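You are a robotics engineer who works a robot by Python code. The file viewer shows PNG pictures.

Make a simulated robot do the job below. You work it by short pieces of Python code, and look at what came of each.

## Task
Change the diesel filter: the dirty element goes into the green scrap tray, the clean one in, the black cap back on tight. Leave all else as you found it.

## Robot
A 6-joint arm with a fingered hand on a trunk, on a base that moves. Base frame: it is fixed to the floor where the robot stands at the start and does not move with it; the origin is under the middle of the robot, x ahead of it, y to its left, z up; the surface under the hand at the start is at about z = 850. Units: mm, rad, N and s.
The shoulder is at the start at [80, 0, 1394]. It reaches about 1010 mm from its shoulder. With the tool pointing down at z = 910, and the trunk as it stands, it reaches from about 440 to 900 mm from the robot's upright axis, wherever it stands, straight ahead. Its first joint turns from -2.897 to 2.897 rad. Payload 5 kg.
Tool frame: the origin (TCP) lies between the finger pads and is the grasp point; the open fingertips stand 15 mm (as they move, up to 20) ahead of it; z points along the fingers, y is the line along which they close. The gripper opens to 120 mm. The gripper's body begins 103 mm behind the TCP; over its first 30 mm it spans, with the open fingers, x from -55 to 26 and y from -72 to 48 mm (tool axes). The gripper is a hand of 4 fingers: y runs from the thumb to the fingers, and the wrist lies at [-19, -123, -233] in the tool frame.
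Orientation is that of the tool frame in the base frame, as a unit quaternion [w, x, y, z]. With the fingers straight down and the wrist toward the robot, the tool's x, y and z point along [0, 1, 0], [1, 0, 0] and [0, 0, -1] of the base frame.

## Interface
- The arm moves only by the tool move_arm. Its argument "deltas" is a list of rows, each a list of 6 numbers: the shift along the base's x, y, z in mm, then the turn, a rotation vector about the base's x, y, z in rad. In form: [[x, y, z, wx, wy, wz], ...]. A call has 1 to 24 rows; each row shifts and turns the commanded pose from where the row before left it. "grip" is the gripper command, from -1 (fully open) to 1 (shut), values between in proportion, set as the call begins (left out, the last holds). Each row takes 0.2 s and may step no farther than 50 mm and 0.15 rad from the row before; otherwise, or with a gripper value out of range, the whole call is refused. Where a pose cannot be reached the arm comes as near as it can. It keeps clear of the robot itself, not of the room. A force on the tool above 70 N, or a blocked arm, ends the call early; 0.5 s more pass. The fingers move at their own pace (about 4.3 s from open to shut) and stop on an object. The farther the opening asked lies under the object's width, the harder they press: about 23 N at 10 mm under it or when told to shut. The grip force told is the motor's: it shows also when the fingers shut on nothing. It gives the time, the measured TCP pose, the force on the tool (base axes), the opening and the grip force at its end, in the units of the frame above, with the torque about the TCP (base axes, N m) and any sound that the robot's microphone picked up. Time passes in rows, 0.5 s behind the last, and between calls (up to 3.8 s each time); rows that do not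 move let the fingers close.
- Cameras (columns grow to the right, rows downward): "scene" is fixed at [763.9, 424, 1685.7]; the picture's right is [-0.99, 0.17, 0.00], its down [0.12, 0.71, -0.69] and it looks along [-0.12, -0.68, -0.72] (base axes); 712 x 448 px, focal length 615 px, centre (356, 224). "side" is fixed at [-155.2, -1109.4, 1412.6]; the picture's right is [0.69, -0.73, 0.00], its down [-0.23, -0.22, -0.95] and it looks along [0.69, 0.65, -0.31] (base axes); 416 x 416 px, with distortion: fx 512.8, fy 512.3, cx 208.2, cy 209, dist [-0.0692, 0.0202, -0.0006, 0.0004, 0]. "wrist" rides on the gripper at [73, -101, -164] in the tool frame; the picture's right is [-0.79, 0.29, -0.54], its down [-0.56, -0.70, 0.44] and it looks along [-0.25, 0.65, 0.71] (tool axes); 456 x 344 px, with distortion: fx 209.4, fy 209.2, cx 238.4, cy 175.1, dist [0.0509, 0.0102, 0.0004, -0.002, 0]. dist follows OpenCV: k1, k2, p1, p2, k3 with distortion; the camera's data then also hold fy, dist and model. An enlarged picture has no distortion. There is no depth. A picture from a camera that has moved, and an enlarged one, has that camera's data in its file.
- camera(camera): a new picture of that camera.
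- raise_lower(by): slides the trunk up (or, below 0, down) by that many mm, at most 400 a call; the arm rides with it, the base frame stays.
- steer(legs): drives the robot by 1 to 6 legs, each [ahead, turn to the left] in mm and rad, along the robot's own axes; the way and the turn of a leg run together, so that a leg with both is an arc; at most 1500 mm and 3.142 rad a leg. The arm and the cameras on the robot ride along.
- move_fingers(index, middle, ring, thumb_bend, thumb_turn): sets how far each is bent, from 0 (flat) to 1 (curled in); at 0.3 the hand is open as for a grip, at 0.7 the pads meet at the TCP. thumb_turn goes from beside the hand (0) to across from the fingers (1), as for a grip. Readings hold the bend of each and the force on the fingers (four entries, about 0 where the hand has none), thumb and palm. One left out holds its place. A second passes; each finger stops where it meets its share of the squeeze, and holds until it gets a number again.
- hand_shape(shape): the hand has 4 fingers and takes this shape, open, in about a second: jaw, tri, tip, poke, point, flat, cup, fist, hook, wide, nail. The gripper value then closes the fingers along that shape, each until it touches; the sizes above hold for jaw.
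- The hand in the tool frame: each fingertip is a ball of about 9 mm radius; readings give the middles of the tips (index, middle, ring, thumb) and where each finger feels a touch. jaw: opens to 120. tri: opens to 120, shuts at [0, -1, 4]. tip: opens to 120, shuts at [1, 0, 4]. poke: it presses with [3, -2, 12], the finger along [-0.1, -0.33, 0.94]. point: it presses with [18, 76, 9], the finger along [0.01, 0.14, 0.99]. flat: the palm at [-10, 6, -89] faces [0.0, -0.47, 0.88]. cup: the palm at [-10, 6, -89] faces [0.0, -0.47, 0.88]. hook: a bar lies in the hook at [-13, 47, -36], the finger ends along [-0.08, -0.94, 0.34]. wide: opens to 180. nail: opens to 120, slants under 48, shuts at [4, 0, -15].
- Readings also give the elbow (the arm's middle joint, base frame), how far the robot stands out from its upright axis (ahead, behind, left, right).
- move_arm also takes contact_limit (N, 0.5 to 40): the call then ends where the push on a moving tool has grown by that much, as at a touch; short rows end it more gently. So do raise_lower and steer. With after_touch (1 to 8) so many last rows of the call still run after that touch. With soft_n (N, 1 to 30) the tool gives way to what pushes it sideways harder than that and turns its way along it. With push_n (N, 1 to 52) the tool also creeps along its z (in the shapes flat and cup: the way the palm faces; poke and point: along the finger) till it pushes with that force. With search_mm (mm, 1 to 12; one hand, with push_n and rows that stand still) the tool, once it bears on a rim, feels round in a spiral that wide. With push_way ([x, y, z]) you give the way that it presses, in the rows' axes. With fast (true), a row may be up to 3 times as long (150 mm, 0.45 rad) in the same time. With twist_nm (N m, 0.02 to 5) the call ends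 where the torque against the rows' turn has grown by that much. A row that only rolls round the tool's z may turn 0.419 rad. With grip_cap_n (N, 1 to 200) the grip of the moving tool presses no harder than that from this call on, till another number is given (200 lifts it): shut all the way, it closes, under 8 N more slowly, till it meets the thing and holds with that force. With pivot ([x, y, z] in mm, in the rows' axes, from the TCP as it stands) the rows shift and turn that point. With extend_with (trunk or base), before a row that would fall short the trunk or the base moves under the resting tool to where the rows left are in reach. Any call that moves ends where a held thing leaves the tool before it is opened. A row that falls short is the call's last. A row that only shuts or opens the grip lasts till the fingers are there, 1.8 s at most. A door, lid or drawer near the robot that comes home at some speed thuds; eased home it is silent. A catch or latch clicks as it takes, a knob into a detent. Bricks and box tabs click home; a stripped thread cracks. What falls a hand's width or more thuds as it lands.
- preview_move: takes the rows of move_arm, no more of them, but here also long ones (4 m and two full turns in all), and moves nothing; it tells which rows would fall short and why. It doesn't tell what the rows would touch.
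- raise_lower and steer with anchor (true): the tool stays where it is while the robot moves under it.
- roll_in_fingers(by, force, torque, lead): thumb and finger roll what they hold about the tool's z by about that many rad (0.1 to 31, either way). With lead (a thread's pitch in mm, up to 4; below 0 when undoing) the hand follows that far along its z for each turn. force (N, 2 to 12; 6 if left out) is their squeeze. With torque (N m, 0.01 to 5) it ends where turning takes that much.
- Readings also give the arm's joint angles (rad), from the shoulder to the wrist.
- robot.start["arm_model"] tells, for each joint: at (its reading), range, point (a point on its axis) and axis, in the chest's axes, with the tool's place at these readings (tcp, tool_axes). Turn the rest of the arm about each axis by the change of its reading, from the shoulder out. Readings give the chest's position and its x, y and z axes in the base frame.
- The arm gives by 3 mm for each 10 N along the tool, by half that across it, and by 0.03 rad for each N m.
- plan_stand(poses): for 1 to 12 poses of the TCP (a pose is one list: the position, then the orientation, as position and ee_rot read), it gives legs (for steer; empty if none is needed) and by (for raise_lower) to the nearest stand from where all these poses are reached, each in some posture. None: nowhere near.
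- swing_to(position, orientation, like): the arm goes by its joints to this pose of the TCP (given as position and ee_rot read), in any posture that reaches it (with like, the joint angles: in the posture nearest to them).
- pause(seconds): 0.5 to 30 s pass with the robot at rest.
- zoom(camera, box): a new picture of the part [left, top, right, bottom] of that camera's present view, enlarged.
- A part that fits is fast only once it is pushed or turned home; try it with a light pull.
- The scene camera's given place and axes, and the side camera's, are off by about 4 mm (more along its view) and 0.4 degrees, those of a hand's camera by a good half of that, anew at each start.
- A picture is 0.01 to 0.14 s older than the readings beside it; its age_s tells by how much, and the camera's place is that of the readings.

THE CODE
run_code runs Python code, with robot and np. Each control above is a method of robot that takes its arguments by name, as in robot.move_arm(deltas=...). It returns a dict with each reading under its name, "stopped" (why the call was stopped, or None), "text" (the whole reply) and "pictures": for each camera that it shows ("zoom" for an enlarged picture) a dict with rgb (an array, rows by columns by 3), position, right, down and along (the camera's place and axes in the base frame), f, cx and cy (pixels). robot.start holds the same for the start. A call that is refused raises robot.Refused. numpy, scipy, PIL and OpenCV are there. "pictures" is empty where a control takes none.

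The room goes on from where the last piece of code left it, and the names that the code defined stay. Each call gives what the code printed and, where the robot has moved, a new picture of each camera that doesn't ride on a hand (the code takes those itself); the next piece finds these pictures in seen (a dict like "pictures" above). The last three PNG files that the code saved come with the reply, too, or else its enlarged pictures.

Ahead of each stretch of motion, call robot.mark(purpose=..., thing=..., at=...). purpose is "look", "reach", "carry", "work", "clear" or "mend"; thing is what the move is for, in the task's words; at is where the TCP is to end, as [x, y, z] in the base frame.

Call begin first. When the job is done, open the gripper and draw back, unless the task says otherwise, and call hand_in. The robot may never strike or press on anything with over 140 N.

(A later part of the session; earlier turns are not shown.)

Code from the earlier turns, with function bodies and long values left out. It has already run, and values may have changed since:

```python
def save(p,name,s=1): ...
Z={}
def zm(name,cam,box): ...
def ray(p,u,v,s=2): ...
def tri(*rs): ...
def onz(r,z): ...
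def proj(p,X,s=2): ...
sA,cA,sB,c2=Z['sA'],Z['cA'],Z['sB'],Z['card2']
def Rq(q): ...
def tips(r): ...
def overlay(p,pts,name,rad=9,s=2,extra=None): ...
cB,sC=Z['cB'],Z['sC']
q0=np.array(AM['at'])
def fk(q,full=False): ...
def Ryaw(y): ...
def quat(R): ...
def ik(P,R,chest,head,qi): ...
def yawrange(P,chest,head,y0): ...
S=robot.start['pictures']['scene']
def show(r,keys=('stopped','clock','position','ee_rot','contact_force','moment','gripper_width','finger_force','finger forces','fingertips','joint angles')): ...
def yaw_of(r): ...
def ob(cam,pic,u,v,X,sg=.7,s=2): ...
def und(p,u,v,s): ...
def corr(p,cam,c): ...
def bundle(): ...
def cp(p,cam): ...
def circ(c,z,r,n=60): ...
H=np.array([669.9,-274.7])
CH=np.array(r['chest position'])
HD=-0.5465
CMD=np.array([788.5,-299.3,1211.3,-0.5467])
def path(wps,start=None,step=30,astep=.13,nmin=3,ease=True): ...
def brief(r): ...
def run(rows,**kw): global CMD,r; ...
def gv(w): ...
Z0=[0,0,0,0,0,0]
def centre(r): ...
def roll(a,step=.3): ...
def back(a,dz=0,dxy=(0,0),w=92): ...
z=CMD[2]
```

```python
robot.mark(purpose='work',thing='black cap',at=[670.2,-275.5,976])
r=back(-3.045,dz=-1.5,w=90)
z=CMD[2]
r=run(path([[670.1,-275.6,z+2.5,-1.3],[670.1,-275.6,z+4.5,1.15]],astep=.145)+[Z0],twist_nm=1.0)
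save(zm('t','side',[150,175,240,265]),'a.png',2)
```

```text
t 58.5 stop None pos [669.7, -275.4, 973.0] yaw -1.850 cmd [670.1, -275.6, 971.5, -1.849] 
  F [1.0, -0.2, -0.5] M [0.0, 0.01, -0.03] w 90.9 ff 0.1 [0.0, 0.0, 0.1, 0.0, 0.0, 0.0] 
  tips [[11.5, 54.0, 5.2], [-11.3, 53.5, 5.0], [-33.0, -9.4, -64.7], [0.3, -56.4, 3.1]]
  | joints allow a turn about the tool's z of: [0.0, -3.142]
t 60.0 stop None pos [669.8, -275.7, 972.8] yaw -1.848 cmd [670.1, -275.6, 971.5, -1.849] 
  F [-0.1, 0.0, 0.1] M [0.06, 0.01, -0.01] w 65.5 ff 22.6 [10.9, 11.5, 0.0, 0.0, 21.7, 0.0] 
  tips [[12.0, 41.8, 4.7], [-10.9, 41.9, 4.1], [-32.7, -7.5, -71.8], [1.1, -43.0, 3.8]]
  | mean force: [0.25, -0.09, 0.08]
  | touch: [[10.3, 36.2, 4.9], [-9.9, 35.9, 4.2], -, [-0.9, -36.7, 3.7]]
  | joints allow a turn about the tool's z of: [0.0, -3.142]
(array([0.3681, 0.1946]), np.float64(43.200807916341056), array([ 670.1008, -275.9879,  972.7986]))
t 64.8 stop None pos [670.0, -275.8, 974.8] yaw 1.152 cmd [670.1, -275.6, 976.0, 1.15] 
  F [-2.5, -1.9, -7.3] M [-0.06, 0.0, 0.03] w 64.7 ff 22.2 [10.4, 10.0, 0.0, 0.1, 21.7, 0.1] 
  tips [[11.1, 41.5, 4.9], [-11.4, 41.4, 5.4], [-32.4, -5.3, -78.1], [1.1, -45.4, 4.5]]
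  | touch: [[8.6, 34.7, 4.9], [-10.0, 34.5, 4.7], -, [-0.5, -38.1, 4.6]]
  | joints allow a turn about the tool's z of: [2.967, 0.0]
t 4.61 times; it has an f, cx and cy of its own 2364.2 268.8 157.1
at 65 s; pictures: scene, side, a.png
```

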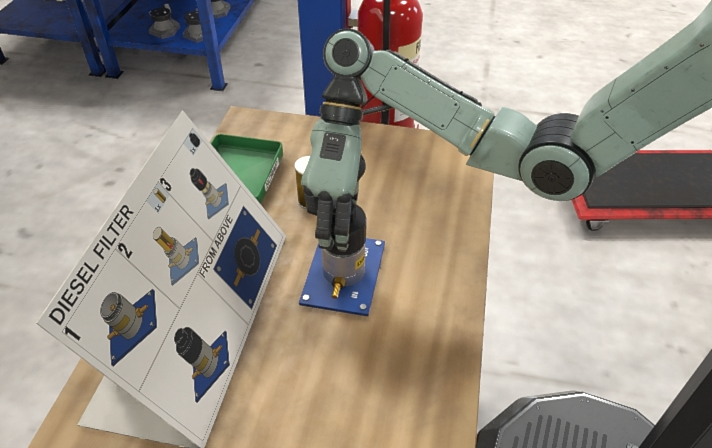

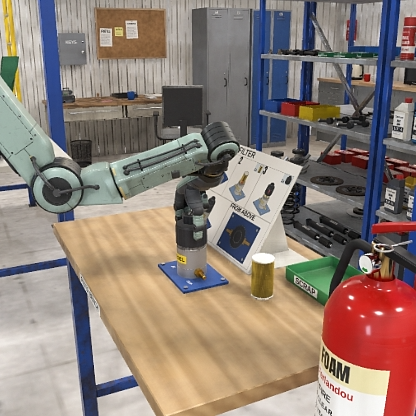

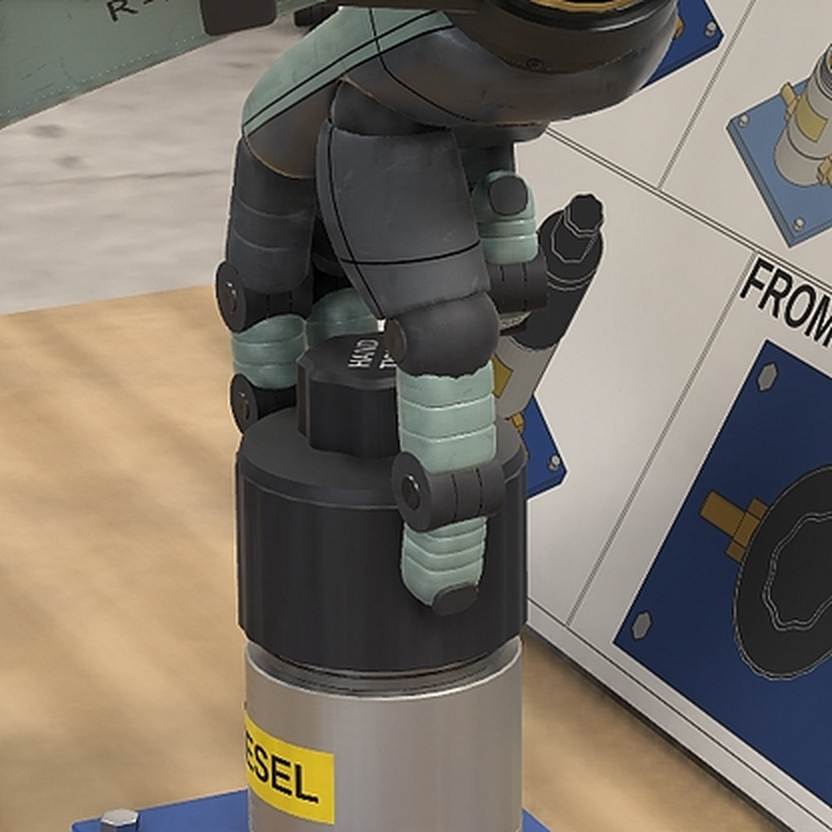

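```python
TOT=15.2
for i in range(2):
    robot.mark(purpose='work',thing='black cap',at=[670.1,-275.6,float(CMD[2]+1.5)])
    r=back(-3.0,dz=-3.0,w=90)
    z=CMD[2]
    r=run(path([[670.1,-275.6,z+2.5,-1.3],[670.1,-275.6,z+4.5,1.15]],astep=.145)+[Z0,Z0],twist_nm=1.0);TOT+=3.0
    if r['stopped'] or r['mean force'][2]>-3.5: break
print(TOT)
save(zm('t','side',[150,175,240,265]),'a.png',2)
```

```text
t 69.6 stop None pos [671.4, -275.9, 973.6] yaw -1.852 cmd [670.1, -275.6, 973.0, -1.85] 
  F [-0.4, -0.7, 0.7] M [-0.03, 0.01, -0.02] w 90.6 ff 0.1 [0.0, 0.0, 0.0, 0.0, 0.0, 0.1] 
  tips [[11.2, 54.1, 5.1], [-12.0, 54.1, 4.7], [-34.0, -7.9, -66.4], [0.2, -55.1, 4.4]]
  | joints allow a turn about the tool's z of: [0.0, -3.142]
t 70.9 stop None pos [671.3, -275.6, 973.5] yaw -1.848 cmd [670.1, -275.6, 973.0, -1.85] 
  F [-0.5, 0.7, 0.4] M [0.04, 0.01, 0.04] w 65.8 ff 23.0 [11.3, 9.7, 0.0, 0.0, 22.2, 0.0] 
  tips [[10.8, 42.1, 5.3], [-12.5, 42.3, 4.8], [-33.2, -8.6, -70.5], [-0.3, -43.2, 4.0]]
  | mean force: [-0.08, 0.0, -0.01]
  | touch: [[9.7, 36.0, 4.8], [-9.7, 37.5, 4.5], -, [0.5, -37.2, 3.4]]
  | joints allow a turn about the tool's z of: [0.0, -3.142]
(array([-1.2097,  0.2906]), np.float64(43.500112794023956), array([ 670.0569, -275.5487,  973.5022]))
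t 75.9 stop None pos [670.8, -276.5, 976.0] yaw 1.152 cmd [670.1, -275.6, 977.5, 1.15] 
  F [-0.4, -1.9, -6.0] M [-0.05, -0.02, -0.04] w 64.2 ff 21.0 [9.8, 9.9, 0.1, 0.0, 21.3, 0.0] 
  tips [[10.8, 42.1, 5.3], [-12.5, 42.3, 4.8], [-32.8, -5.6, -77.2], [1.2, -44.5, 4.2]]
  | mean force: [-0.91, -1.71, -6.56]
  | touch: [[10.0, 36.5, 5.7], [-9.2, 35.6, 4.9], -, [2.1, -36.7, 3.0]]
  | joints allow a turn about the tool's z of: [2.967, 0.0]
t 80.7 stop None pos [670.3, -275.7, 974.4] yaw -1.850 cmd [670.1, -275.6, 974.5, -1.85] 
  F [0.9, 0.5, -0.3] M [0.0, 0.04, 0.01] w 92.5 ff 0.0 [0.1, 0.1, 0.0, 0.0, 0.1, 0.0] 
  tips [[10.9, 53.3, 4.8], [-11.0, 53.7, 5.0], [-33.1, -7.5, -66.0], [0.4, -55.6, 3.5]]
  | joints allow a turn about the tool's z of: [0.0, -3.142]
t 82.2 stop None pos [669.8, -276.1, 974.3] yaw -1.846 cmd [670.1, -275.6, 974.5, -1.85] 
  F [-0.6, -2.0, 0.1] M [0.05, 0.03, -0.05] w 65.6 ff 22.9 [11.4, 12.0, 0.0, 0.0, 21.9, 0.0] 
  tips [[12.7, 42.7, 4.5], [-11.3, 42.3, 4.6], [-33.8, -8.0, -73.1], [-0.2, -42.5, 3.0]]
  | mean force: [-0.22, -0.93, -0.02]
  | touch: [[10.8, 37.1, 4.3], [-8.9, 37.4, 4.5], -, [0.0, -35.6, 3.1]]
  | joints allow a turn about the tool's z of: [0.0, -3.142]
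(array([1.3944, 0.8352]), np.float64(43.36449818737787), array([ 670.9155, -277.2822,  974.2975]))
t 87.3 stop None pos [670.9, -274.7, 980.2] yaw 1.152 cmd [670.1, -275.6, 979.0, 1.15] 
  F [-1.1, 0.0, -1.2] M [-0.01, 0.0, 0.0] w 64.5 ff 21.9 [10.2, 10.4, 0.0, 0.1, 21.3, 0.0] 
  tips [[11.6, 42.1, 5.4], [-11.2, 41.6, 5.4], [-32.7, -4.8, -77.0], [0.5, -43.7, 4.5]]
  | mean force: [0.39, 0.39, -0.87]
  | touch: [[10.3, 35.5, 5.4], [-9.3, 35.8, 5.1], -, [0.7, -37.0, 4.7]]
  | joints allow a turn about the tool's z of: [2.967, 0.0]
21.2
t 4.61 times; it has an f, cx and cy of its own 2364.2 268.8 157.1
at 87 s; pictures: scene, side, a.png
```

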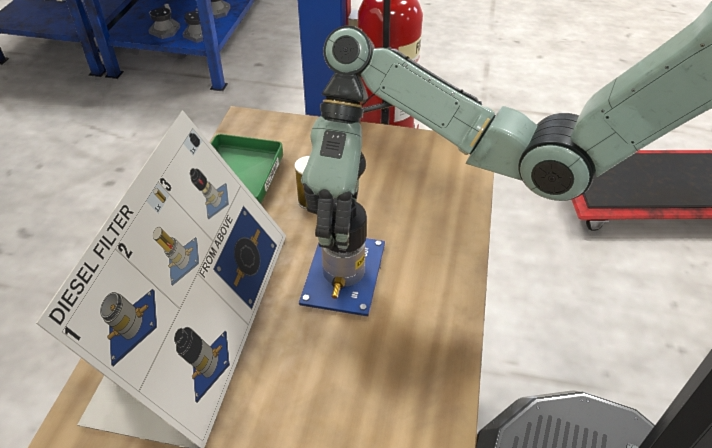

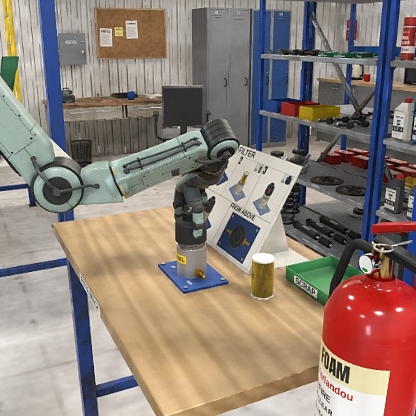

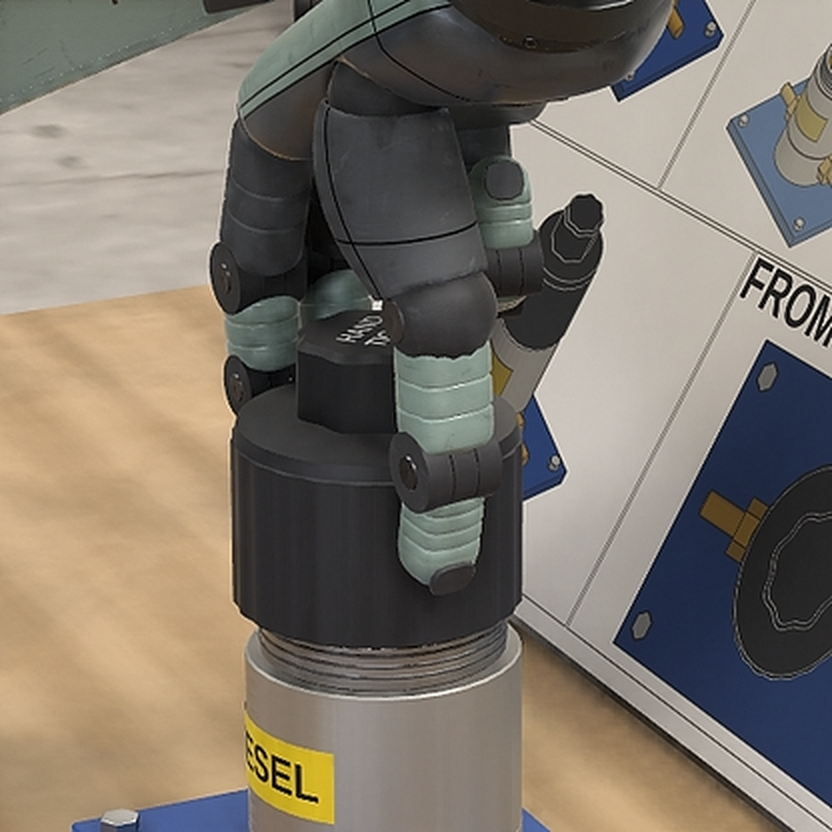

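```python
robot.mark(purpose='carry',thing='black cap',at=[690,-95,884])
r=run(path([[670.1,-275.6,990,1.14],[670.1,-275.6,1030,0.88]],step=10),contact_limit=8)
save(zm('t','side',[150,175,240,265]),'a.png',2)
```

```text
t 90.0 stop None pos [669.9, -275.7, 1031.8] yaw 0.883 cmd [670.1, -275.6, 1030.0, 0.88] 
  F [0.6, 0.4, -1.0] M [0.0, 0.01, 0.0] w 64.5 ff 21.5 [10.3, 10.4, 0.1, 0.0, 21.2, 0.0] 
  tips [[11.6, 42.1, 5.4], [-11.2, 41.6, 5.4], [-32.7, -4.8, -77.0], [0.5, -43.7, 4.5]]
  | touch: [[11.6, 35.1, 5.4], [-9.0, 35.9, 4.4], -, [0.8, -37.2, 3.9]]
  | joints allow a turn about the tool's z of: [2.443, 0.0]
t 4.61 times; it has an f, cx and cy of its own 2364.2 268.8 157.1
at 90 s; pictures: scene, side, a.png
```

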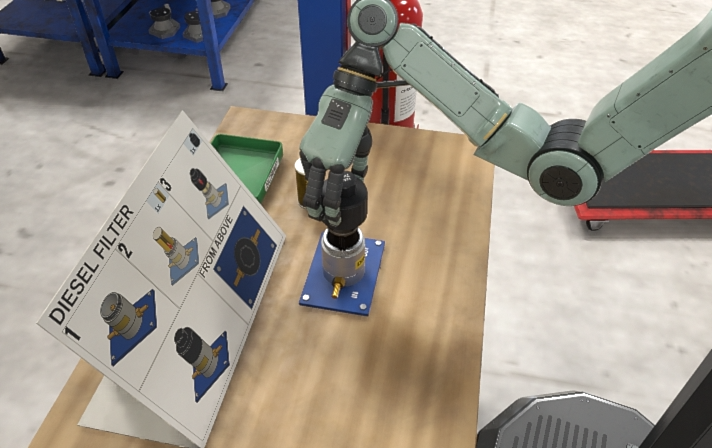

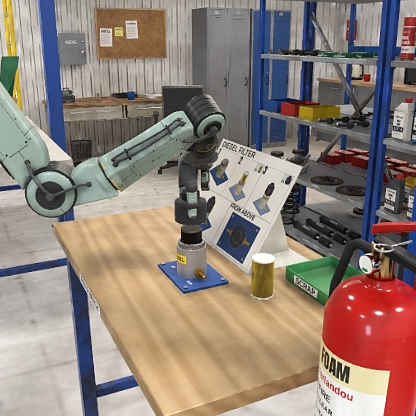

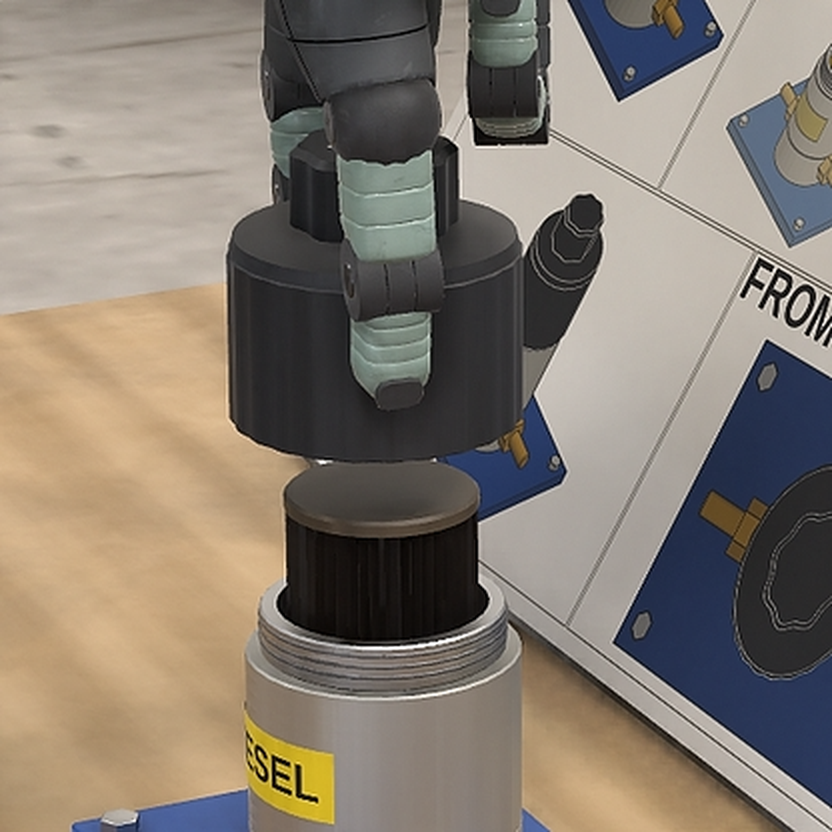

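```python
Z['capfree']=Z['t'];r_capfree=r
robot.mark(purpose='carry',thing='black cap',at=[690,-95,883])
rows=path([[680,-180,1022,0.7],[690,-98,950,0.52],[690,-95,895,0.5]],step=28)
print(robot.preview_move(deltas=rows)['text'])
r=run(rows)
r=run([[0,0,-3,0,0,0]]*2+[[0,0,-1.5,0,0,0]]*9,contact_limit=3)
save(zm('t','side',[150,195,230,275]),'a.png',2)
save(zm('t2','scene',[290,200,400,290]),'b.png',2)
save(zm('t3','scene',[290,280,420,400]),'c.png',2)
```

```text
every row is in reach
fingertips at the last pose, as now bent (base frame): [[721.0, -64.0, 890.0], [732.0, -84.0, 890.0], [702.0, -126.0, 972.0], [651.0, -115.0, 891.0]]
t 92.6 stop None pos [691.3, -95.4, 894.9] yaw 0.510 cmd [690.0, -95.0, 895.0, 0.5] 
  F [-0.1, 0.3, -1.1] M [-0.02, -0.01, -0.03] w 64.3 ff 21.7 [9.7, 11.0, 0.1, 0.1, 20.5, 0.0] 
  tips [[10.8, 42.8, 5.3], [-11.2, 41.6, 5.4], [-32.7, -4.8, -77.0], [0.6, -43.8, 2.8]]
  | touch: [[11.6, 35.3, 4.8], [-8.5, 37.4, 5.9], -, [0.7, -36.9, 3.0]]
  | joints allow a turn about the tool's z of: [2.443, -1.571]
t 94.7 stop stopped in row 8: the force on the tool changed by as much as was asked; the commanded pose now lies on the row's line, as far along as the tool got pos [691.3, -93.6, 882.6] yaw 0.510 cmd [691.3, -93.6, 882.6, 0.51] 
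  F [1.1, -0.3, 0.5] M [-0.01, -0.01, -0.02] w 64.3 ff 21.3 [9.7, 11.3, 0.0, 0.0, 20.8, 0.0] 
  tips [[10.9, 42.0, 4.9], [-11.2, 41.6, 5.4], [-32.7, -4.8, -77.0], [-0.7, -44.0, 3.8]]
  | touch: [[11.4, 37.2, 5.3], [-9.0, 37.8, 4.7], -, [-0.1, -37.7, 3.0]]
  | joints allow a turn about the tool's z of: [2.443, -1.745]
  | stopped in row 8: the force on the tool changed by as much as was asked; the commanded pose now lies on the row's line, as far along as the tool got
t 5.18 times; it has an f, cx and cy of its own 2658.5 302.7 72.6
t2 4.98 times; it has an f, cx and cy of its own 3063.5 410.8 119.5
t3 3.73 times; it has an f, cx and cy of its own 2297.6 359.7 -209.1
at 95 s; pictures: scene, side, a.png, b.png, c.png
```

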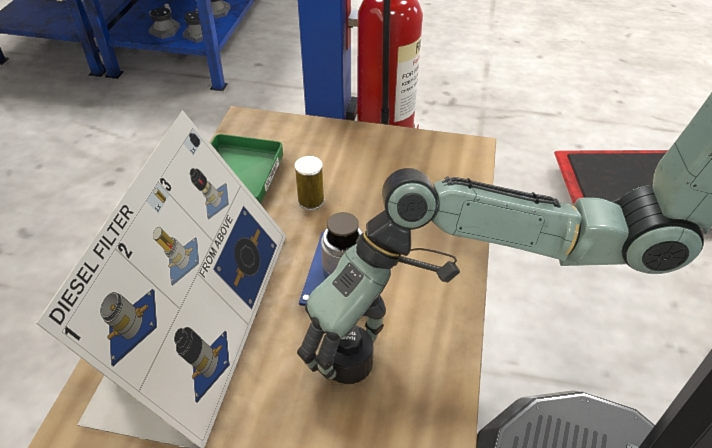

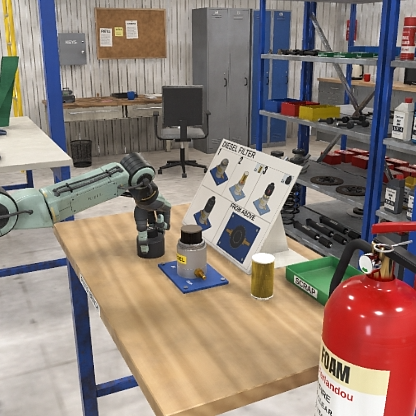

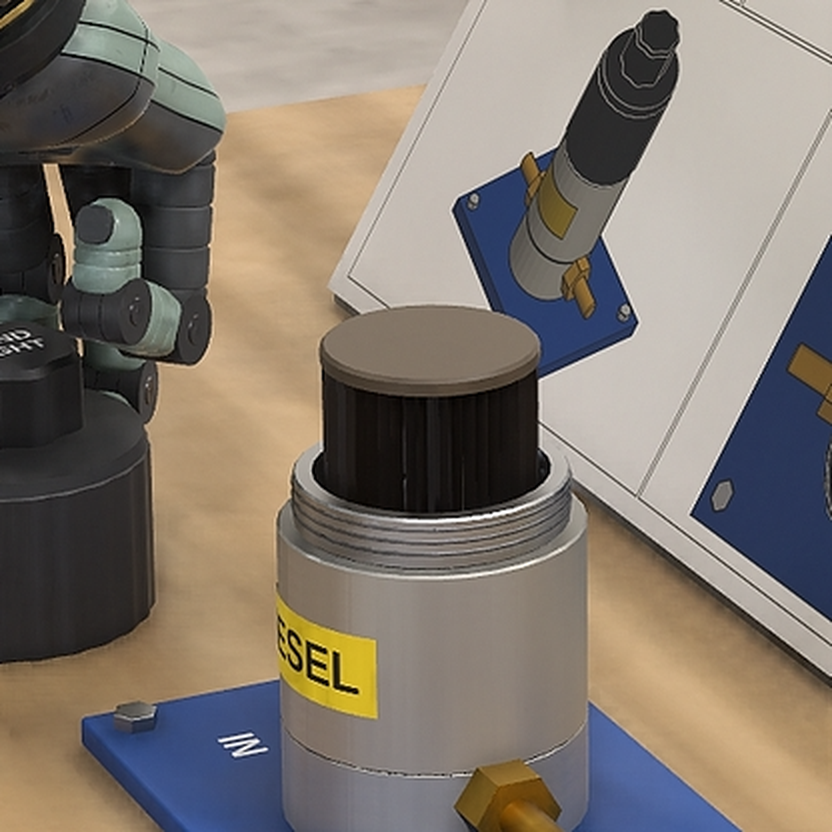

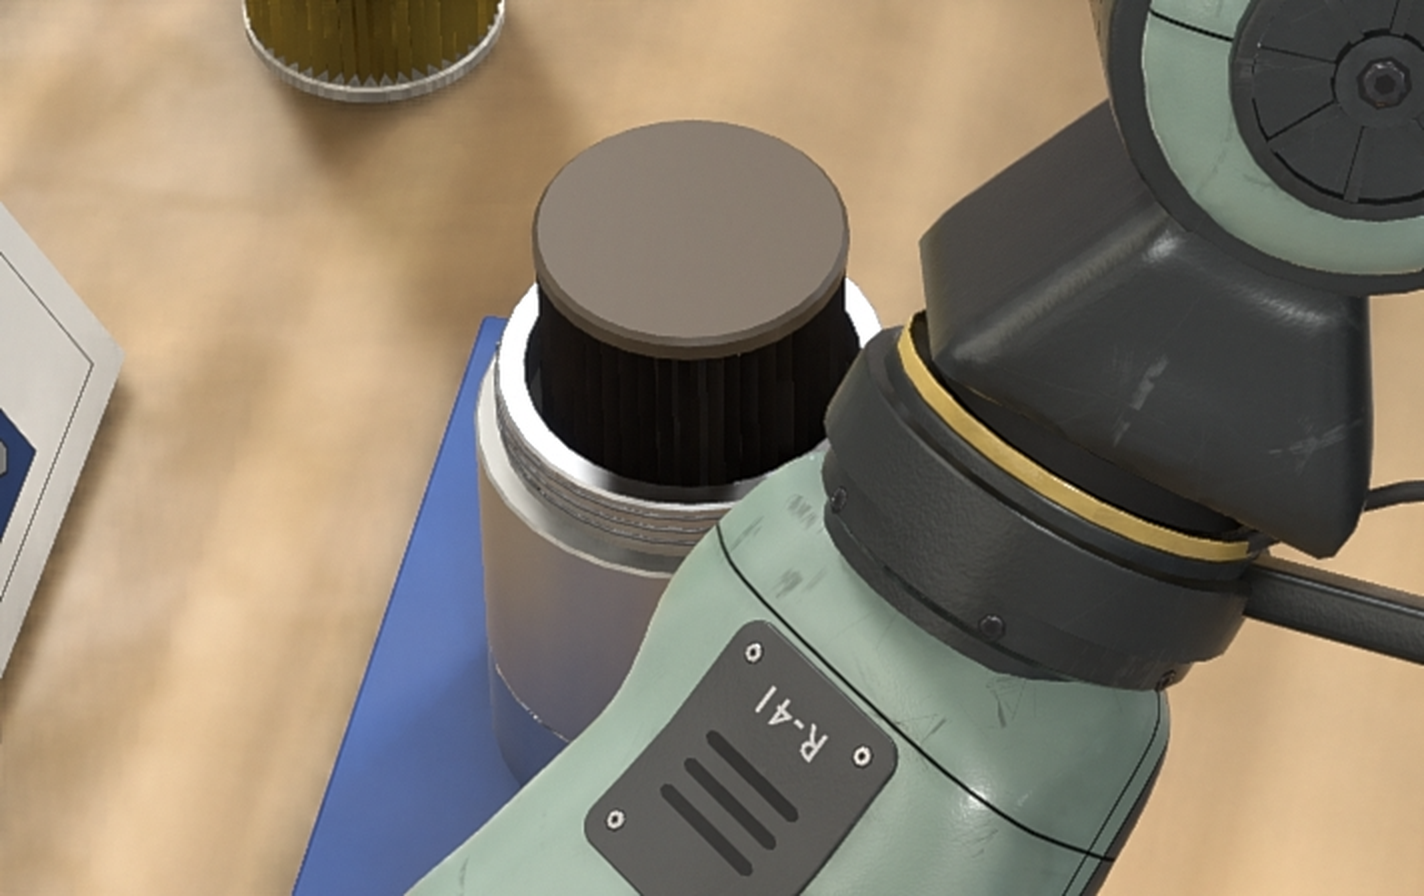

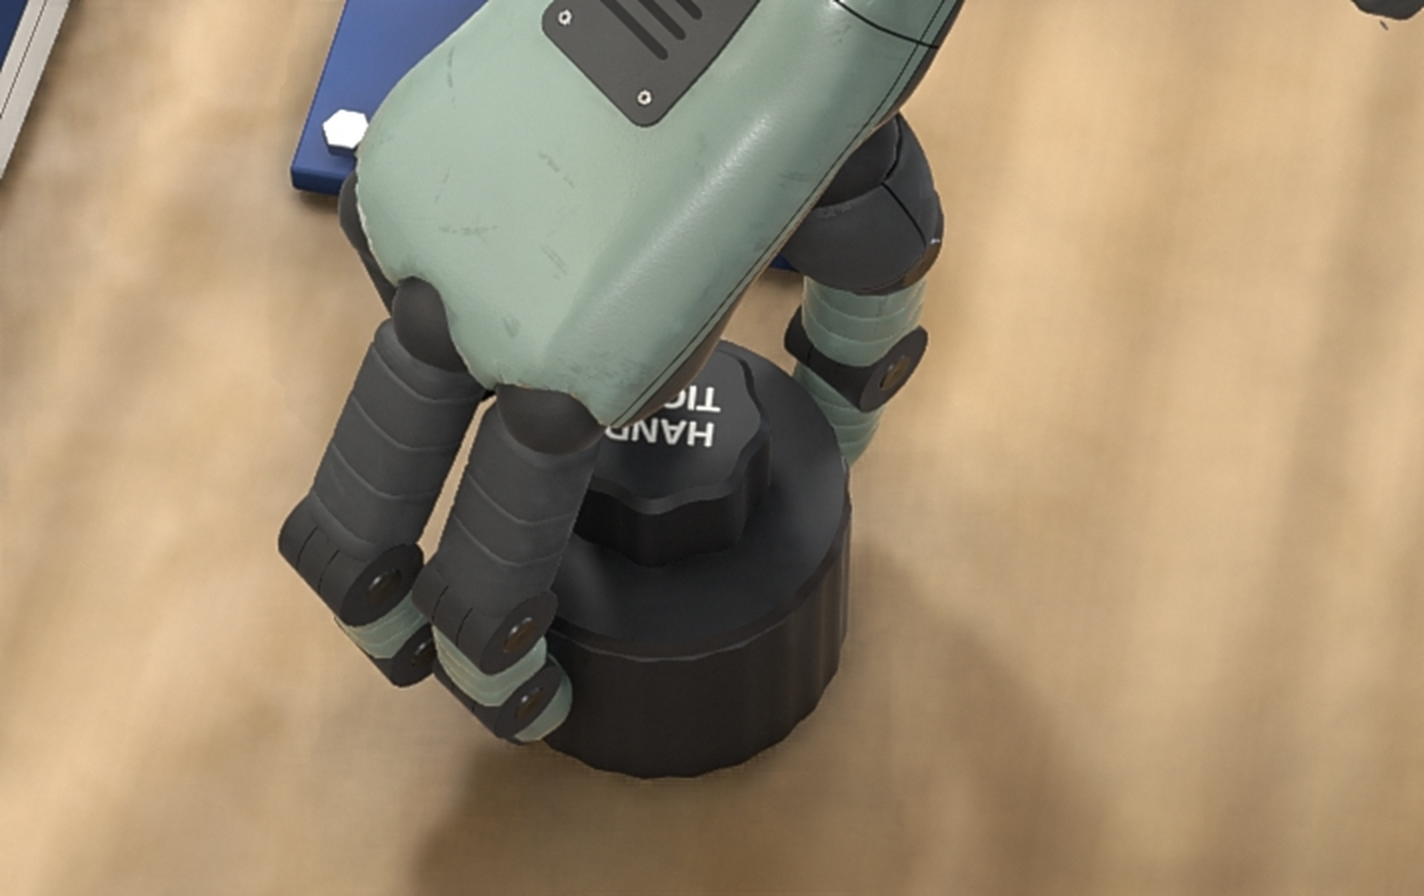

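```python
Z['dirtyS']=Z['t'];Z['dirtyC']=Z['t2'];PARK=CMD.copy()
dS,dC=cp(Z['dirtyS'],'side'),cp(Z['dirtyC'],'scene')
print(tri(ray(dS,430,344),ray(dC,691,229)))
L=[circ(H,976,26),circ(H,947,28.5),circ(H,947,33),circ(H,934,37)]
overlay(dS,[],'a.png',extra=L);overlay(dC,[],'b.png',extra=L)
cBc,sCc=cp(cB,'scene'),cp(sC,'side')
print(tri(ray(sCc,52,258),ray(cBc,578,722)))
for uv in [(178,84),(838,166),(585,730)]: print(onz(ray(cBc,*uv),886))
for uv in [(38,256),(420,168)]: print(onz(ray(sCc,*uv),886))
Sc=cp(S,'scene')
print('card top right',tri(ray(Sc,183,111,s=1),ray(cp(Z['card1'],'side'),835,226)),'bottom',tri(ray(cp(sB,'side'),118,362),ray(cp(c2,'scene'),984,401)))
for y in (-.3,-.5,-.7): print([ (ik(P,Ryaw(y),CH,HD,q0)[0].round(2).tolist(),round(ik(P,Ryaw(y),CH,HD,q0)[1],3)) for P in ([835,-548,935],[845,-555,935])])
```

```text
(array([ 669.7, -274.9,  976.9]), [0.1, 0.1])
(array([ 810.8, -459.8,  885. ]), [1.0, 1.0])
[ 884.5 -672.4  886. ]
[ 747.3 -621.3  886. ]
[ 808.9 -455.1  886. ]
[ 809.1 -457.   886. ]
[ 945.5 -506.   886. ]
card top right (array([ 901.6, -426.2, 1116.6]), [0.3, 0.3]) bottom (array([ 764.2, -378.4,  853.5]), [0.1, 0.1])
[([0.17, 1.04, 0.0, 0.21, 0.39, -0.68, -0.65], np.float64(0.021)), ([0.17, 1.05, 0.0, 0.21, 0.39, -0.66, -0.65], np.float64(0.053))]
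[([0.14, 0.97, 0.0, 0.37, 0.17, -0.71, -0.28], np.float64(0.0)), ([0.14, 1.04, 0.0, 0.21, 0.19, -0.61, -0.3], np.float64(0.025))]
[([0.1, 0.91, 0.0, 0.49, -0.04, -0.76, 0.07], np.float64(0.0)), ([0.1, 1.04, 0.0, 0.21, -0.05, -0.6, 0.08], np.float64(0.01))]
at 95 s; pictures: a.png, b.png
```

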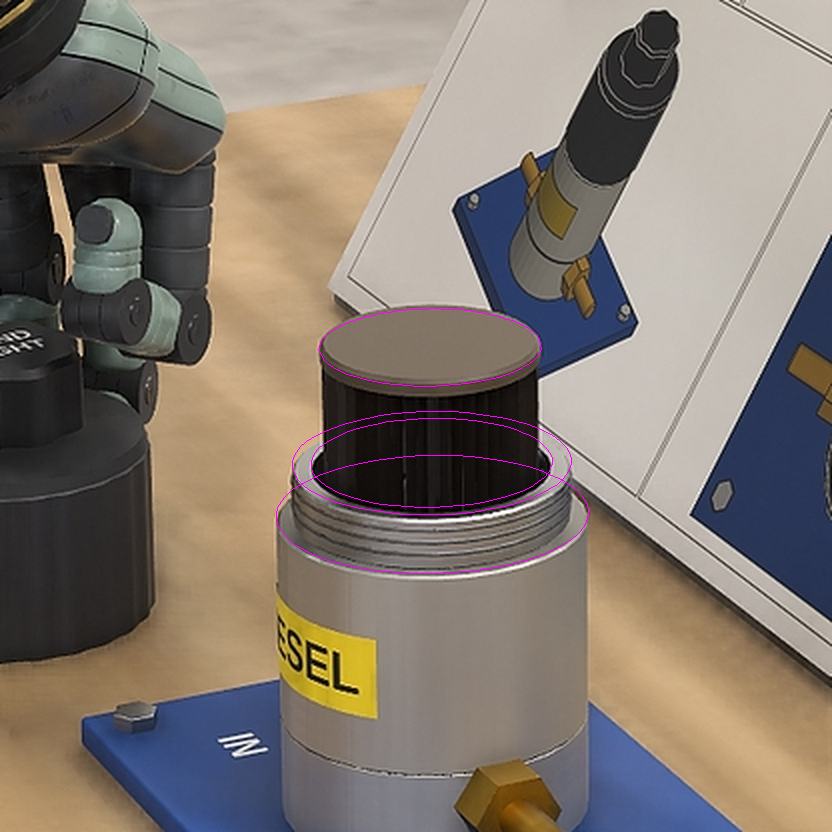

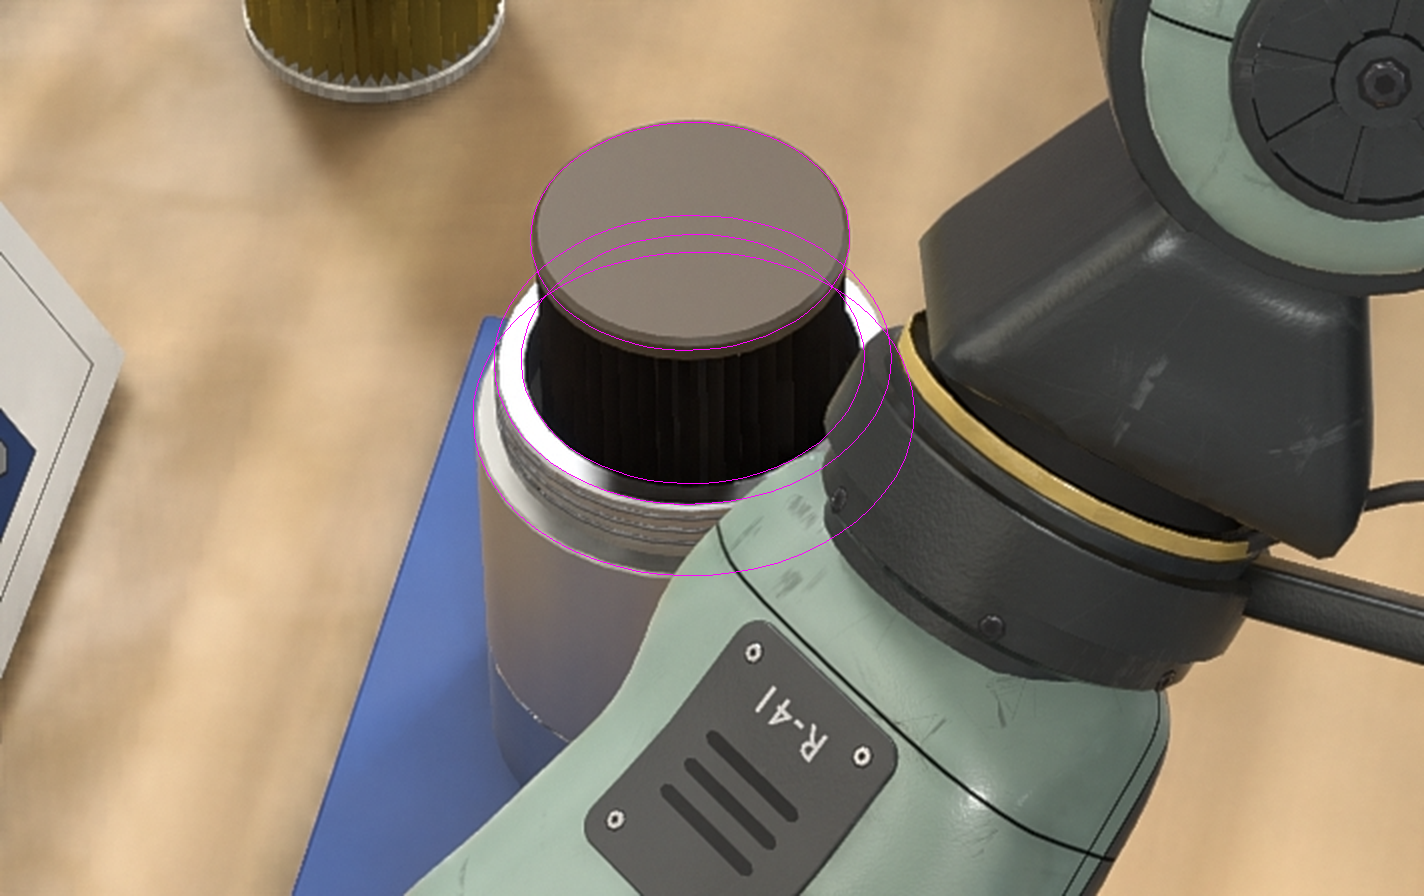

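```python
robot.mark(purpose='clear',thing='black cap',at=[691,-94,950])
r=run([Z0],grip=gv(90))
robot.mark(purpose='reach',thing='dirty element',at=[670,-275.3,966.5])
rows=path([[691,-95,945,.45],[683,-165,1012,.1],[670.3,-272,1010,-.38],[670,-275.3,990,-.4],[670,-275.3,966.5,-.4]],step=24)
P=CMD[:3]+np.cumsum(np.array(rows)[:,:3],0);print(P.round(0))
r=run(rows)
r=run([Z0],grip=gv(30));print(centre(r))
save(zm('t','side',[150,175,240,265]),'a.png',2)
```

```text
t 96.4 stop None pos [691.4, -93.6, 882.4] yaw 0.510 cmd [691.3, -93.6, 882.6, 0.51] 
  F [-0.2, 0.1, 0.7] M [0.03, -0.01, -0.02] w 89.9 ff 0.0 [0.0, 0.0, 0.0, 0.1, 0.1, 0.1] 
  tips [[11.3, 54.4, 5.1], [-10.6, 53.7, 5.0], [-33.1, -8.1, -66.6], [-0.4, -54.6, 2.6]]
  | mean force: [0.05, 0.0, 0.2]
  | joints allow a turn about the tool's z of: [2.443, -1.745]
[[ 691.  -94.  896.]
 [ 691.  -94.  921.]
 [ 691.  -95.  943.]
 [ 690. -101.  964.]
 [ 688. -118.  986.]
 [ 686. -139. 1003.]
 [ 683. -162. 1012.]
 [ 681. -185. 1012.]
 [ 677. -214. 1012.]
 [ 674. -243. 1011.]
 [ 671. -264. 1011.]
 [ 670. -274. 1005.]
 [ 670. -275.  979.]
 [ 670. -275.  966.]]
t 99.7 stop None pos [668.8, -277.0, 967.5] yaw -0.409 cmd [670.0, -275.3, 966.5, -0.4] 
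  F [0.4, 0.0, 0.6] M [0.01, 0.0, 0.0] w 89.8 ff 0.0 [0.0, 0.2, 0.1, 0.1, 0.0, 0.0] 
  tips [[11.3, 54.4, 5.1], [-10.6, 53.7, 5.0], [-33.1, -8.1, -66.6], [-0.4, -54.6, 2.6]]
  | joints allow a turn about the tool's z of: [1.571, -1.745]
t 101.4 stop None pos [668.8, -276.8, 967.5] yaw -0.409 cmd [670.0, -275.3, 966.5, -0.4] 
  F [-0.4, -0.3, 0.1] M [0.01, 0.0, -0.01] w 41.3 ff 23.1 [11.1, 11.6, 0.1, 0.0, 21.7, 0.1] 
  tips [[11.0, 29.6, 5.0], [-11.3, 28.5, 4.9], [-32.8, -7.2, -71.6], [0.4, -33.0, 2.9]]
  | mean force: [-0.02, -0.14, 0.14]
  | touch: [[10.2, 24.0, 4.6], [-9.2, 22.7, 6.1], -, [0.5, -26.1, 3.1]]
  | joints allow a turn about the tool's z of: [1.571, -1.745]
(array([ 1.3303, -0.9601]), np.float64(32.05341779906848), array([ 668.4476, -275.1977,  967.4969]))
t 4.61 times; it has an f, cx and cy of its own 2364.2 268.8 157.1
at 101 s; pictures: scene, side, a.png
```

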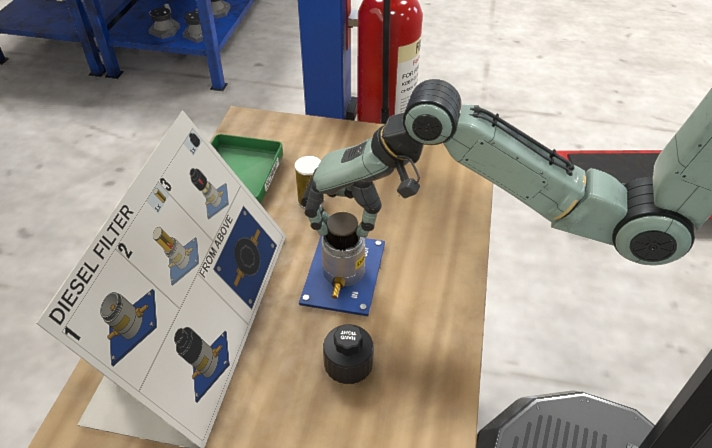

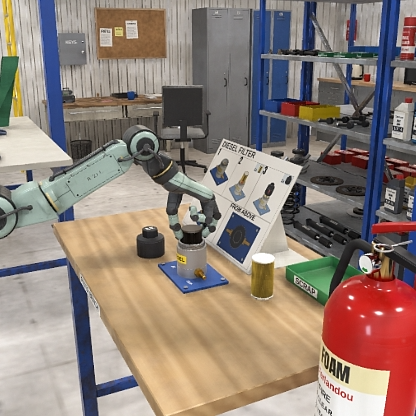

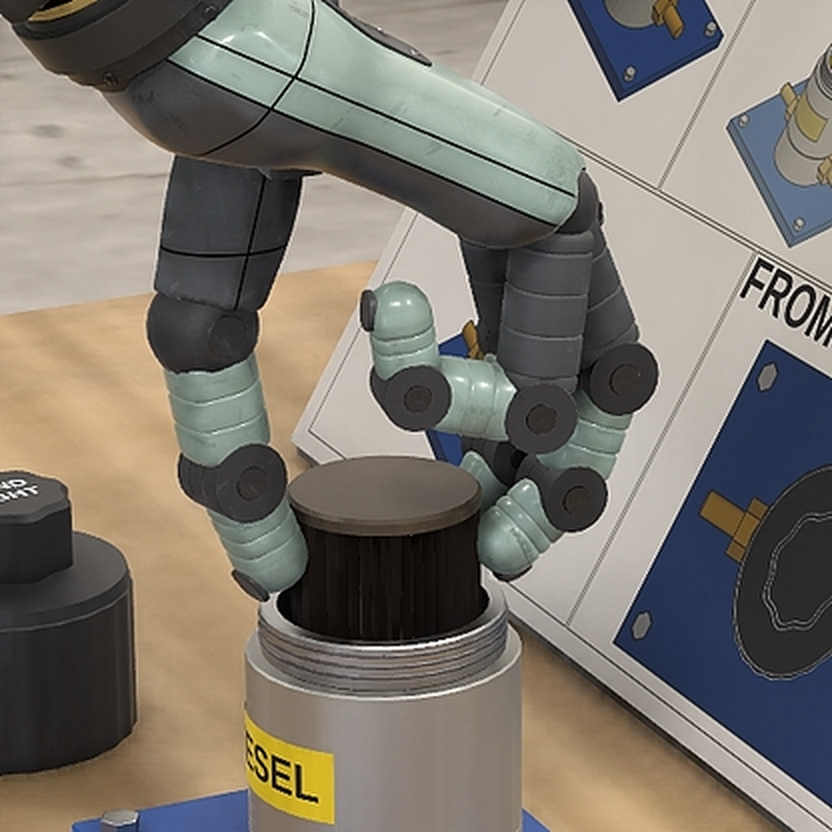

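```python
robot.mark(purpose='carry',thing='dirty element',at=[828,-548,938])
r=run([[0,0,1.5,0,0,0],[0,0,2,0,0,0],[0,0,2,0,0,0]])
r=run(path([[670,-275.3,1052,-.4]],step=10),contact_limit=25)
save(zm('t','side',[150,165,240,255]),'a.png',2)
save(zm('t2','scene',[290,160,400,270]),'b.png',2)
```

```text
t 102.3 stop None pos [667.4, -277.0, 971.9] yaw -0.409 cmd [670.0, -275.3, 972.0, -0.4] 
  F [-0.8, 0.0, -0.4] M [0.02, 0.0, 0.0] w 40.9 ff 22.9 [10.8, 11.0, 0.1, 0.0, 21.7, 0.0] 
  tips [[11.0, 29.6, 5.0], [-12.3, 29.2, 4.6], [-32.1, -4.6, -77.1], [0.4, -33.0, 2.9]]
  | touch: [[8.5, 24.1, 4.9], [-9.9, 23.4, 4.5], -, [1.0, -25.9, 2.7]]
  | joints allow a turn about the tool's z of: [1.571, -1.571]
t 106.1 stop None pos [669.1, -275.7, 1052.0] yaw -0.409 cmd [670.0, -275.3, 1052.0, -0.4] 
  F [0.2, -0.2, -1.0] M [0.01, 0.0, -0.02] w 40.6 ff 22.8 [10.8, 11.6, 0.1, 0.0, 22.3, 0.0] 
  tips [[11.0, 29.6, 5.0], [-12.3, 29.2, 4.6], [-34.2, -5.1, -77.0], [0.4, -33.0, 2.9]]
  | touch: [[9.0, 23.8, 5.4], [-10.5, 22.9, 5.0], -, [0.3, -26.1, 2.9]]
  | joints allow a turn about the tool's z of: [1.222, -1.222]
t 4.61 times; it has an f, cx and cy of its own 2364.2 268.8 203.2
t2 4.07 times; it has an f, cx and cy of its own 2506.5 400.8 260.7
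at 106 s; pictures: scene, side, a.png, b.png
```

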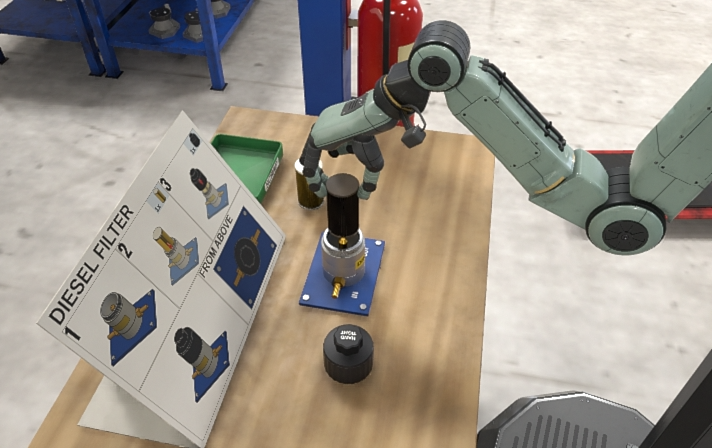

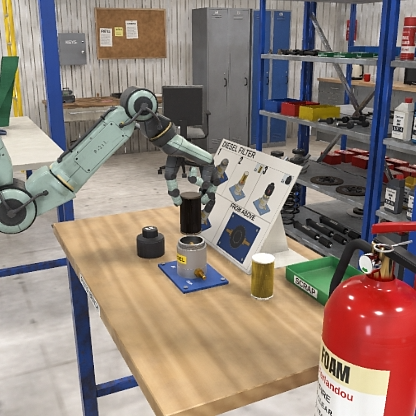

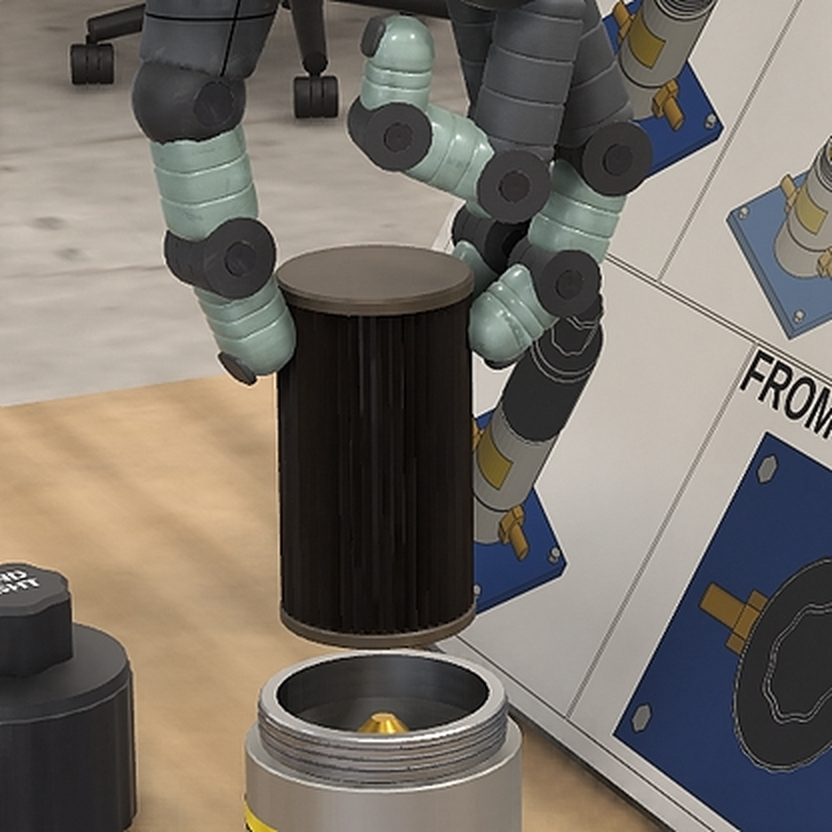

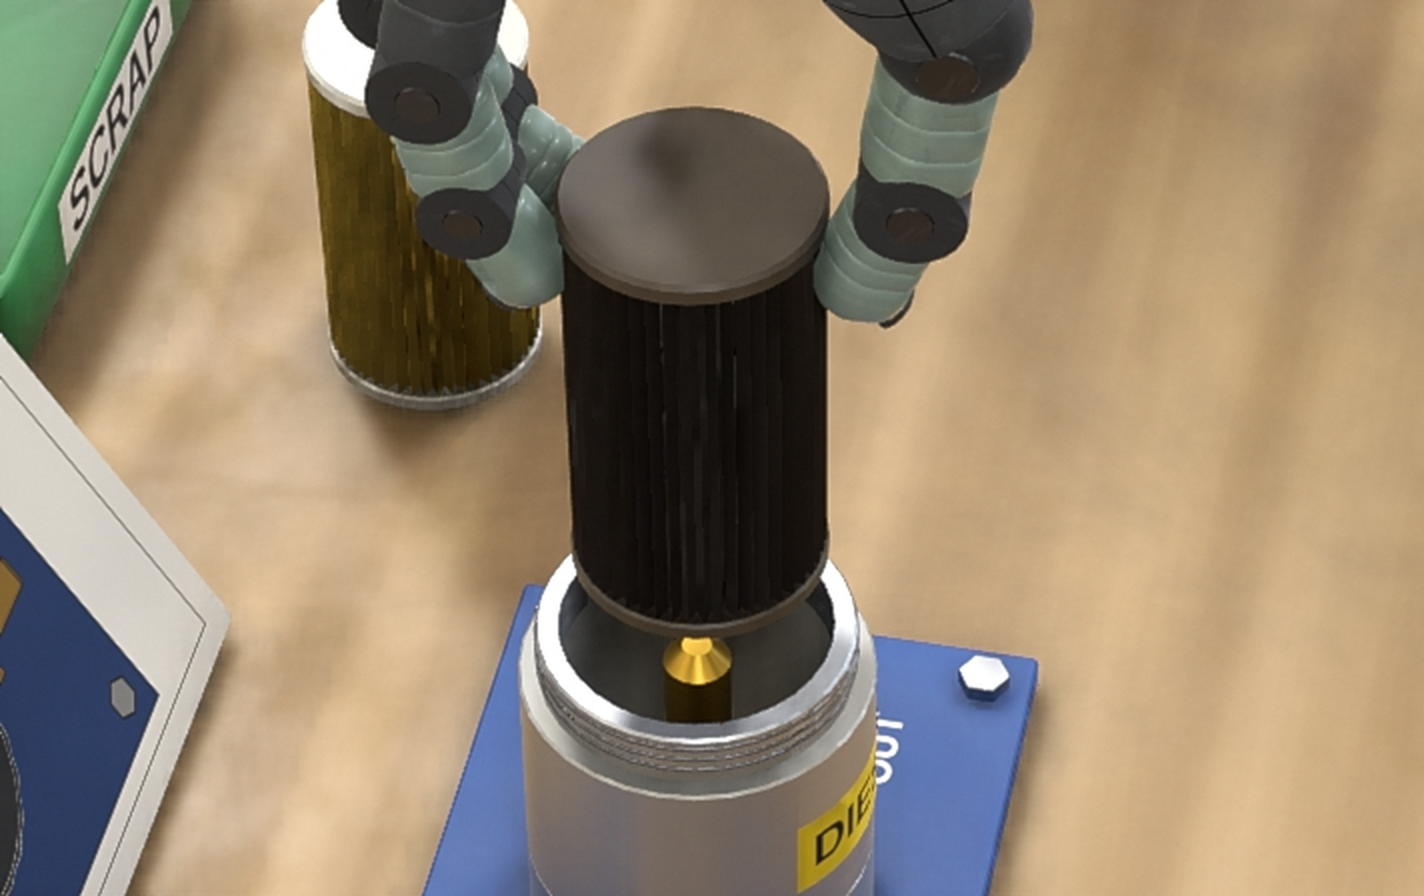

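```python
Z['dupS']=Z['t'];Z['dupC']=Z['t2'];r_dup=r
robot.mark(purpose='carry',thing='dirty element',at=[828,-548,938])
rows=path([[775,-440,1055,-.56],[826,-545,1005,-.66],[828,-548,952,-.67]],step=28)
pv=robot.preview_move(deltas=rows+[[0,0,-20,0,0,0]])['text'];print(pv)
P=CMD[:3]+np.cumsum(np.array(rows)[:,:3],0);print(P.round(0))
if pv.startswith('every'):
    r=run(rows)
    r=run([[0,0,-3,0,0,0]]*2+[[0,0,-1.5,0,0,0]]*10,contact_limit=3)
save(zm('t','side',[270,205,380,315]),'a.png',2)
save(zm('t2','scene',[185,95,315,205]),'b.png',2)
```

```text
every row is in reach
fingertips at the last pose, as now bent (base frame): [[857.0, -559.0, 927.0], [842.0, -576.0, 927.0], [801.0, -572.0, 1009.0], [801.0, -528.0, 929.0]]
[[ 678. -287. 1053.]
 [ 694. -310. 1053.]
 [ 710. -332. 1054.]
 [ 724. -355. 1055.]
 [ 739. -377. 1055.]
 [ 752. -400. 1055.]
 [ 765. -422. 1055.]
 [ 778. -445. 1055.]
 [ 791. -472. 1051.]
 [ 805. -500. 1041.]
 [ 816. -525. 1028.]
 [ 824. -542. 1013.]
 [ 827. -546.  995.]
 [ 828. -548.  968.]
 [ 828. -548.  952.]]
t 109.7 stop None pos [826.8, -549.5, 952.6] yaw -0.675 cmd [828.0, -548.0, 952.0, -0.67] 
  F [-0.1, 0.0, -0.7] M [-0.05, -0.01, 0.0] w 40.6 ff 23.5 [10.8, 11.6, 0.1, 0.0, 22.3, 0.0] 
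  tips [[11.0, 29.6, 5.0], [-12.3, 29.2, 4.6], [-34.2, -5.1, -77.0], [0.4, -33.0, 2.9]]
  | touch: [[9.2, 23.7, 4.7], [-10.2, 22.6, 5.2], -, [-0.2, -25.5, 3.7]]
  | joints allow a turn about the tool's z of: [0.698, -0.349]
t 112.1 stop stopped in row 9: the force on the tool changed by as much as was asked; the commanded pose now lies on the row's line, as far along as the tool got pos [826.8, -549.8, 939.2] yaw -0.675 cmd [826.8, -549.8, 939.2, -0.675] 
  F [-0.5, 0.0, 0.1] M [-0.04, -0.03, 0.03] w 41.1 ff 23.0 [10.8, 11.6, 0.0, 0.0, 22.3, 0.1] 
  tips [[11.0, 29.6, 5.0], [-12.3, 29.2, 4.6], [-34.2, -5.1, -77.0], [-0.9, -33.3, 2.9]]
  | touch: [[8.9, 24.0, 5.1], [-10.2, 23.3, 4.7], -, [0.6, -26.3, 3.2]]
  | joints allow a turn about the tool's z of: [0.524, -0.349]
  | stopped in row 9: the force on the tool changed by as much as was asked; the commanded pose now lies on the row's line, as far along as the tool got
t 3.72 times; it has an f, cx and cy of its own 1908.5 -230.3 15.7
t2 4.07 times; it has an f, cx and cy of its own 2506.5 787.7 525.4
at 112 s; pictures: scene, side, a.png, b.png
```

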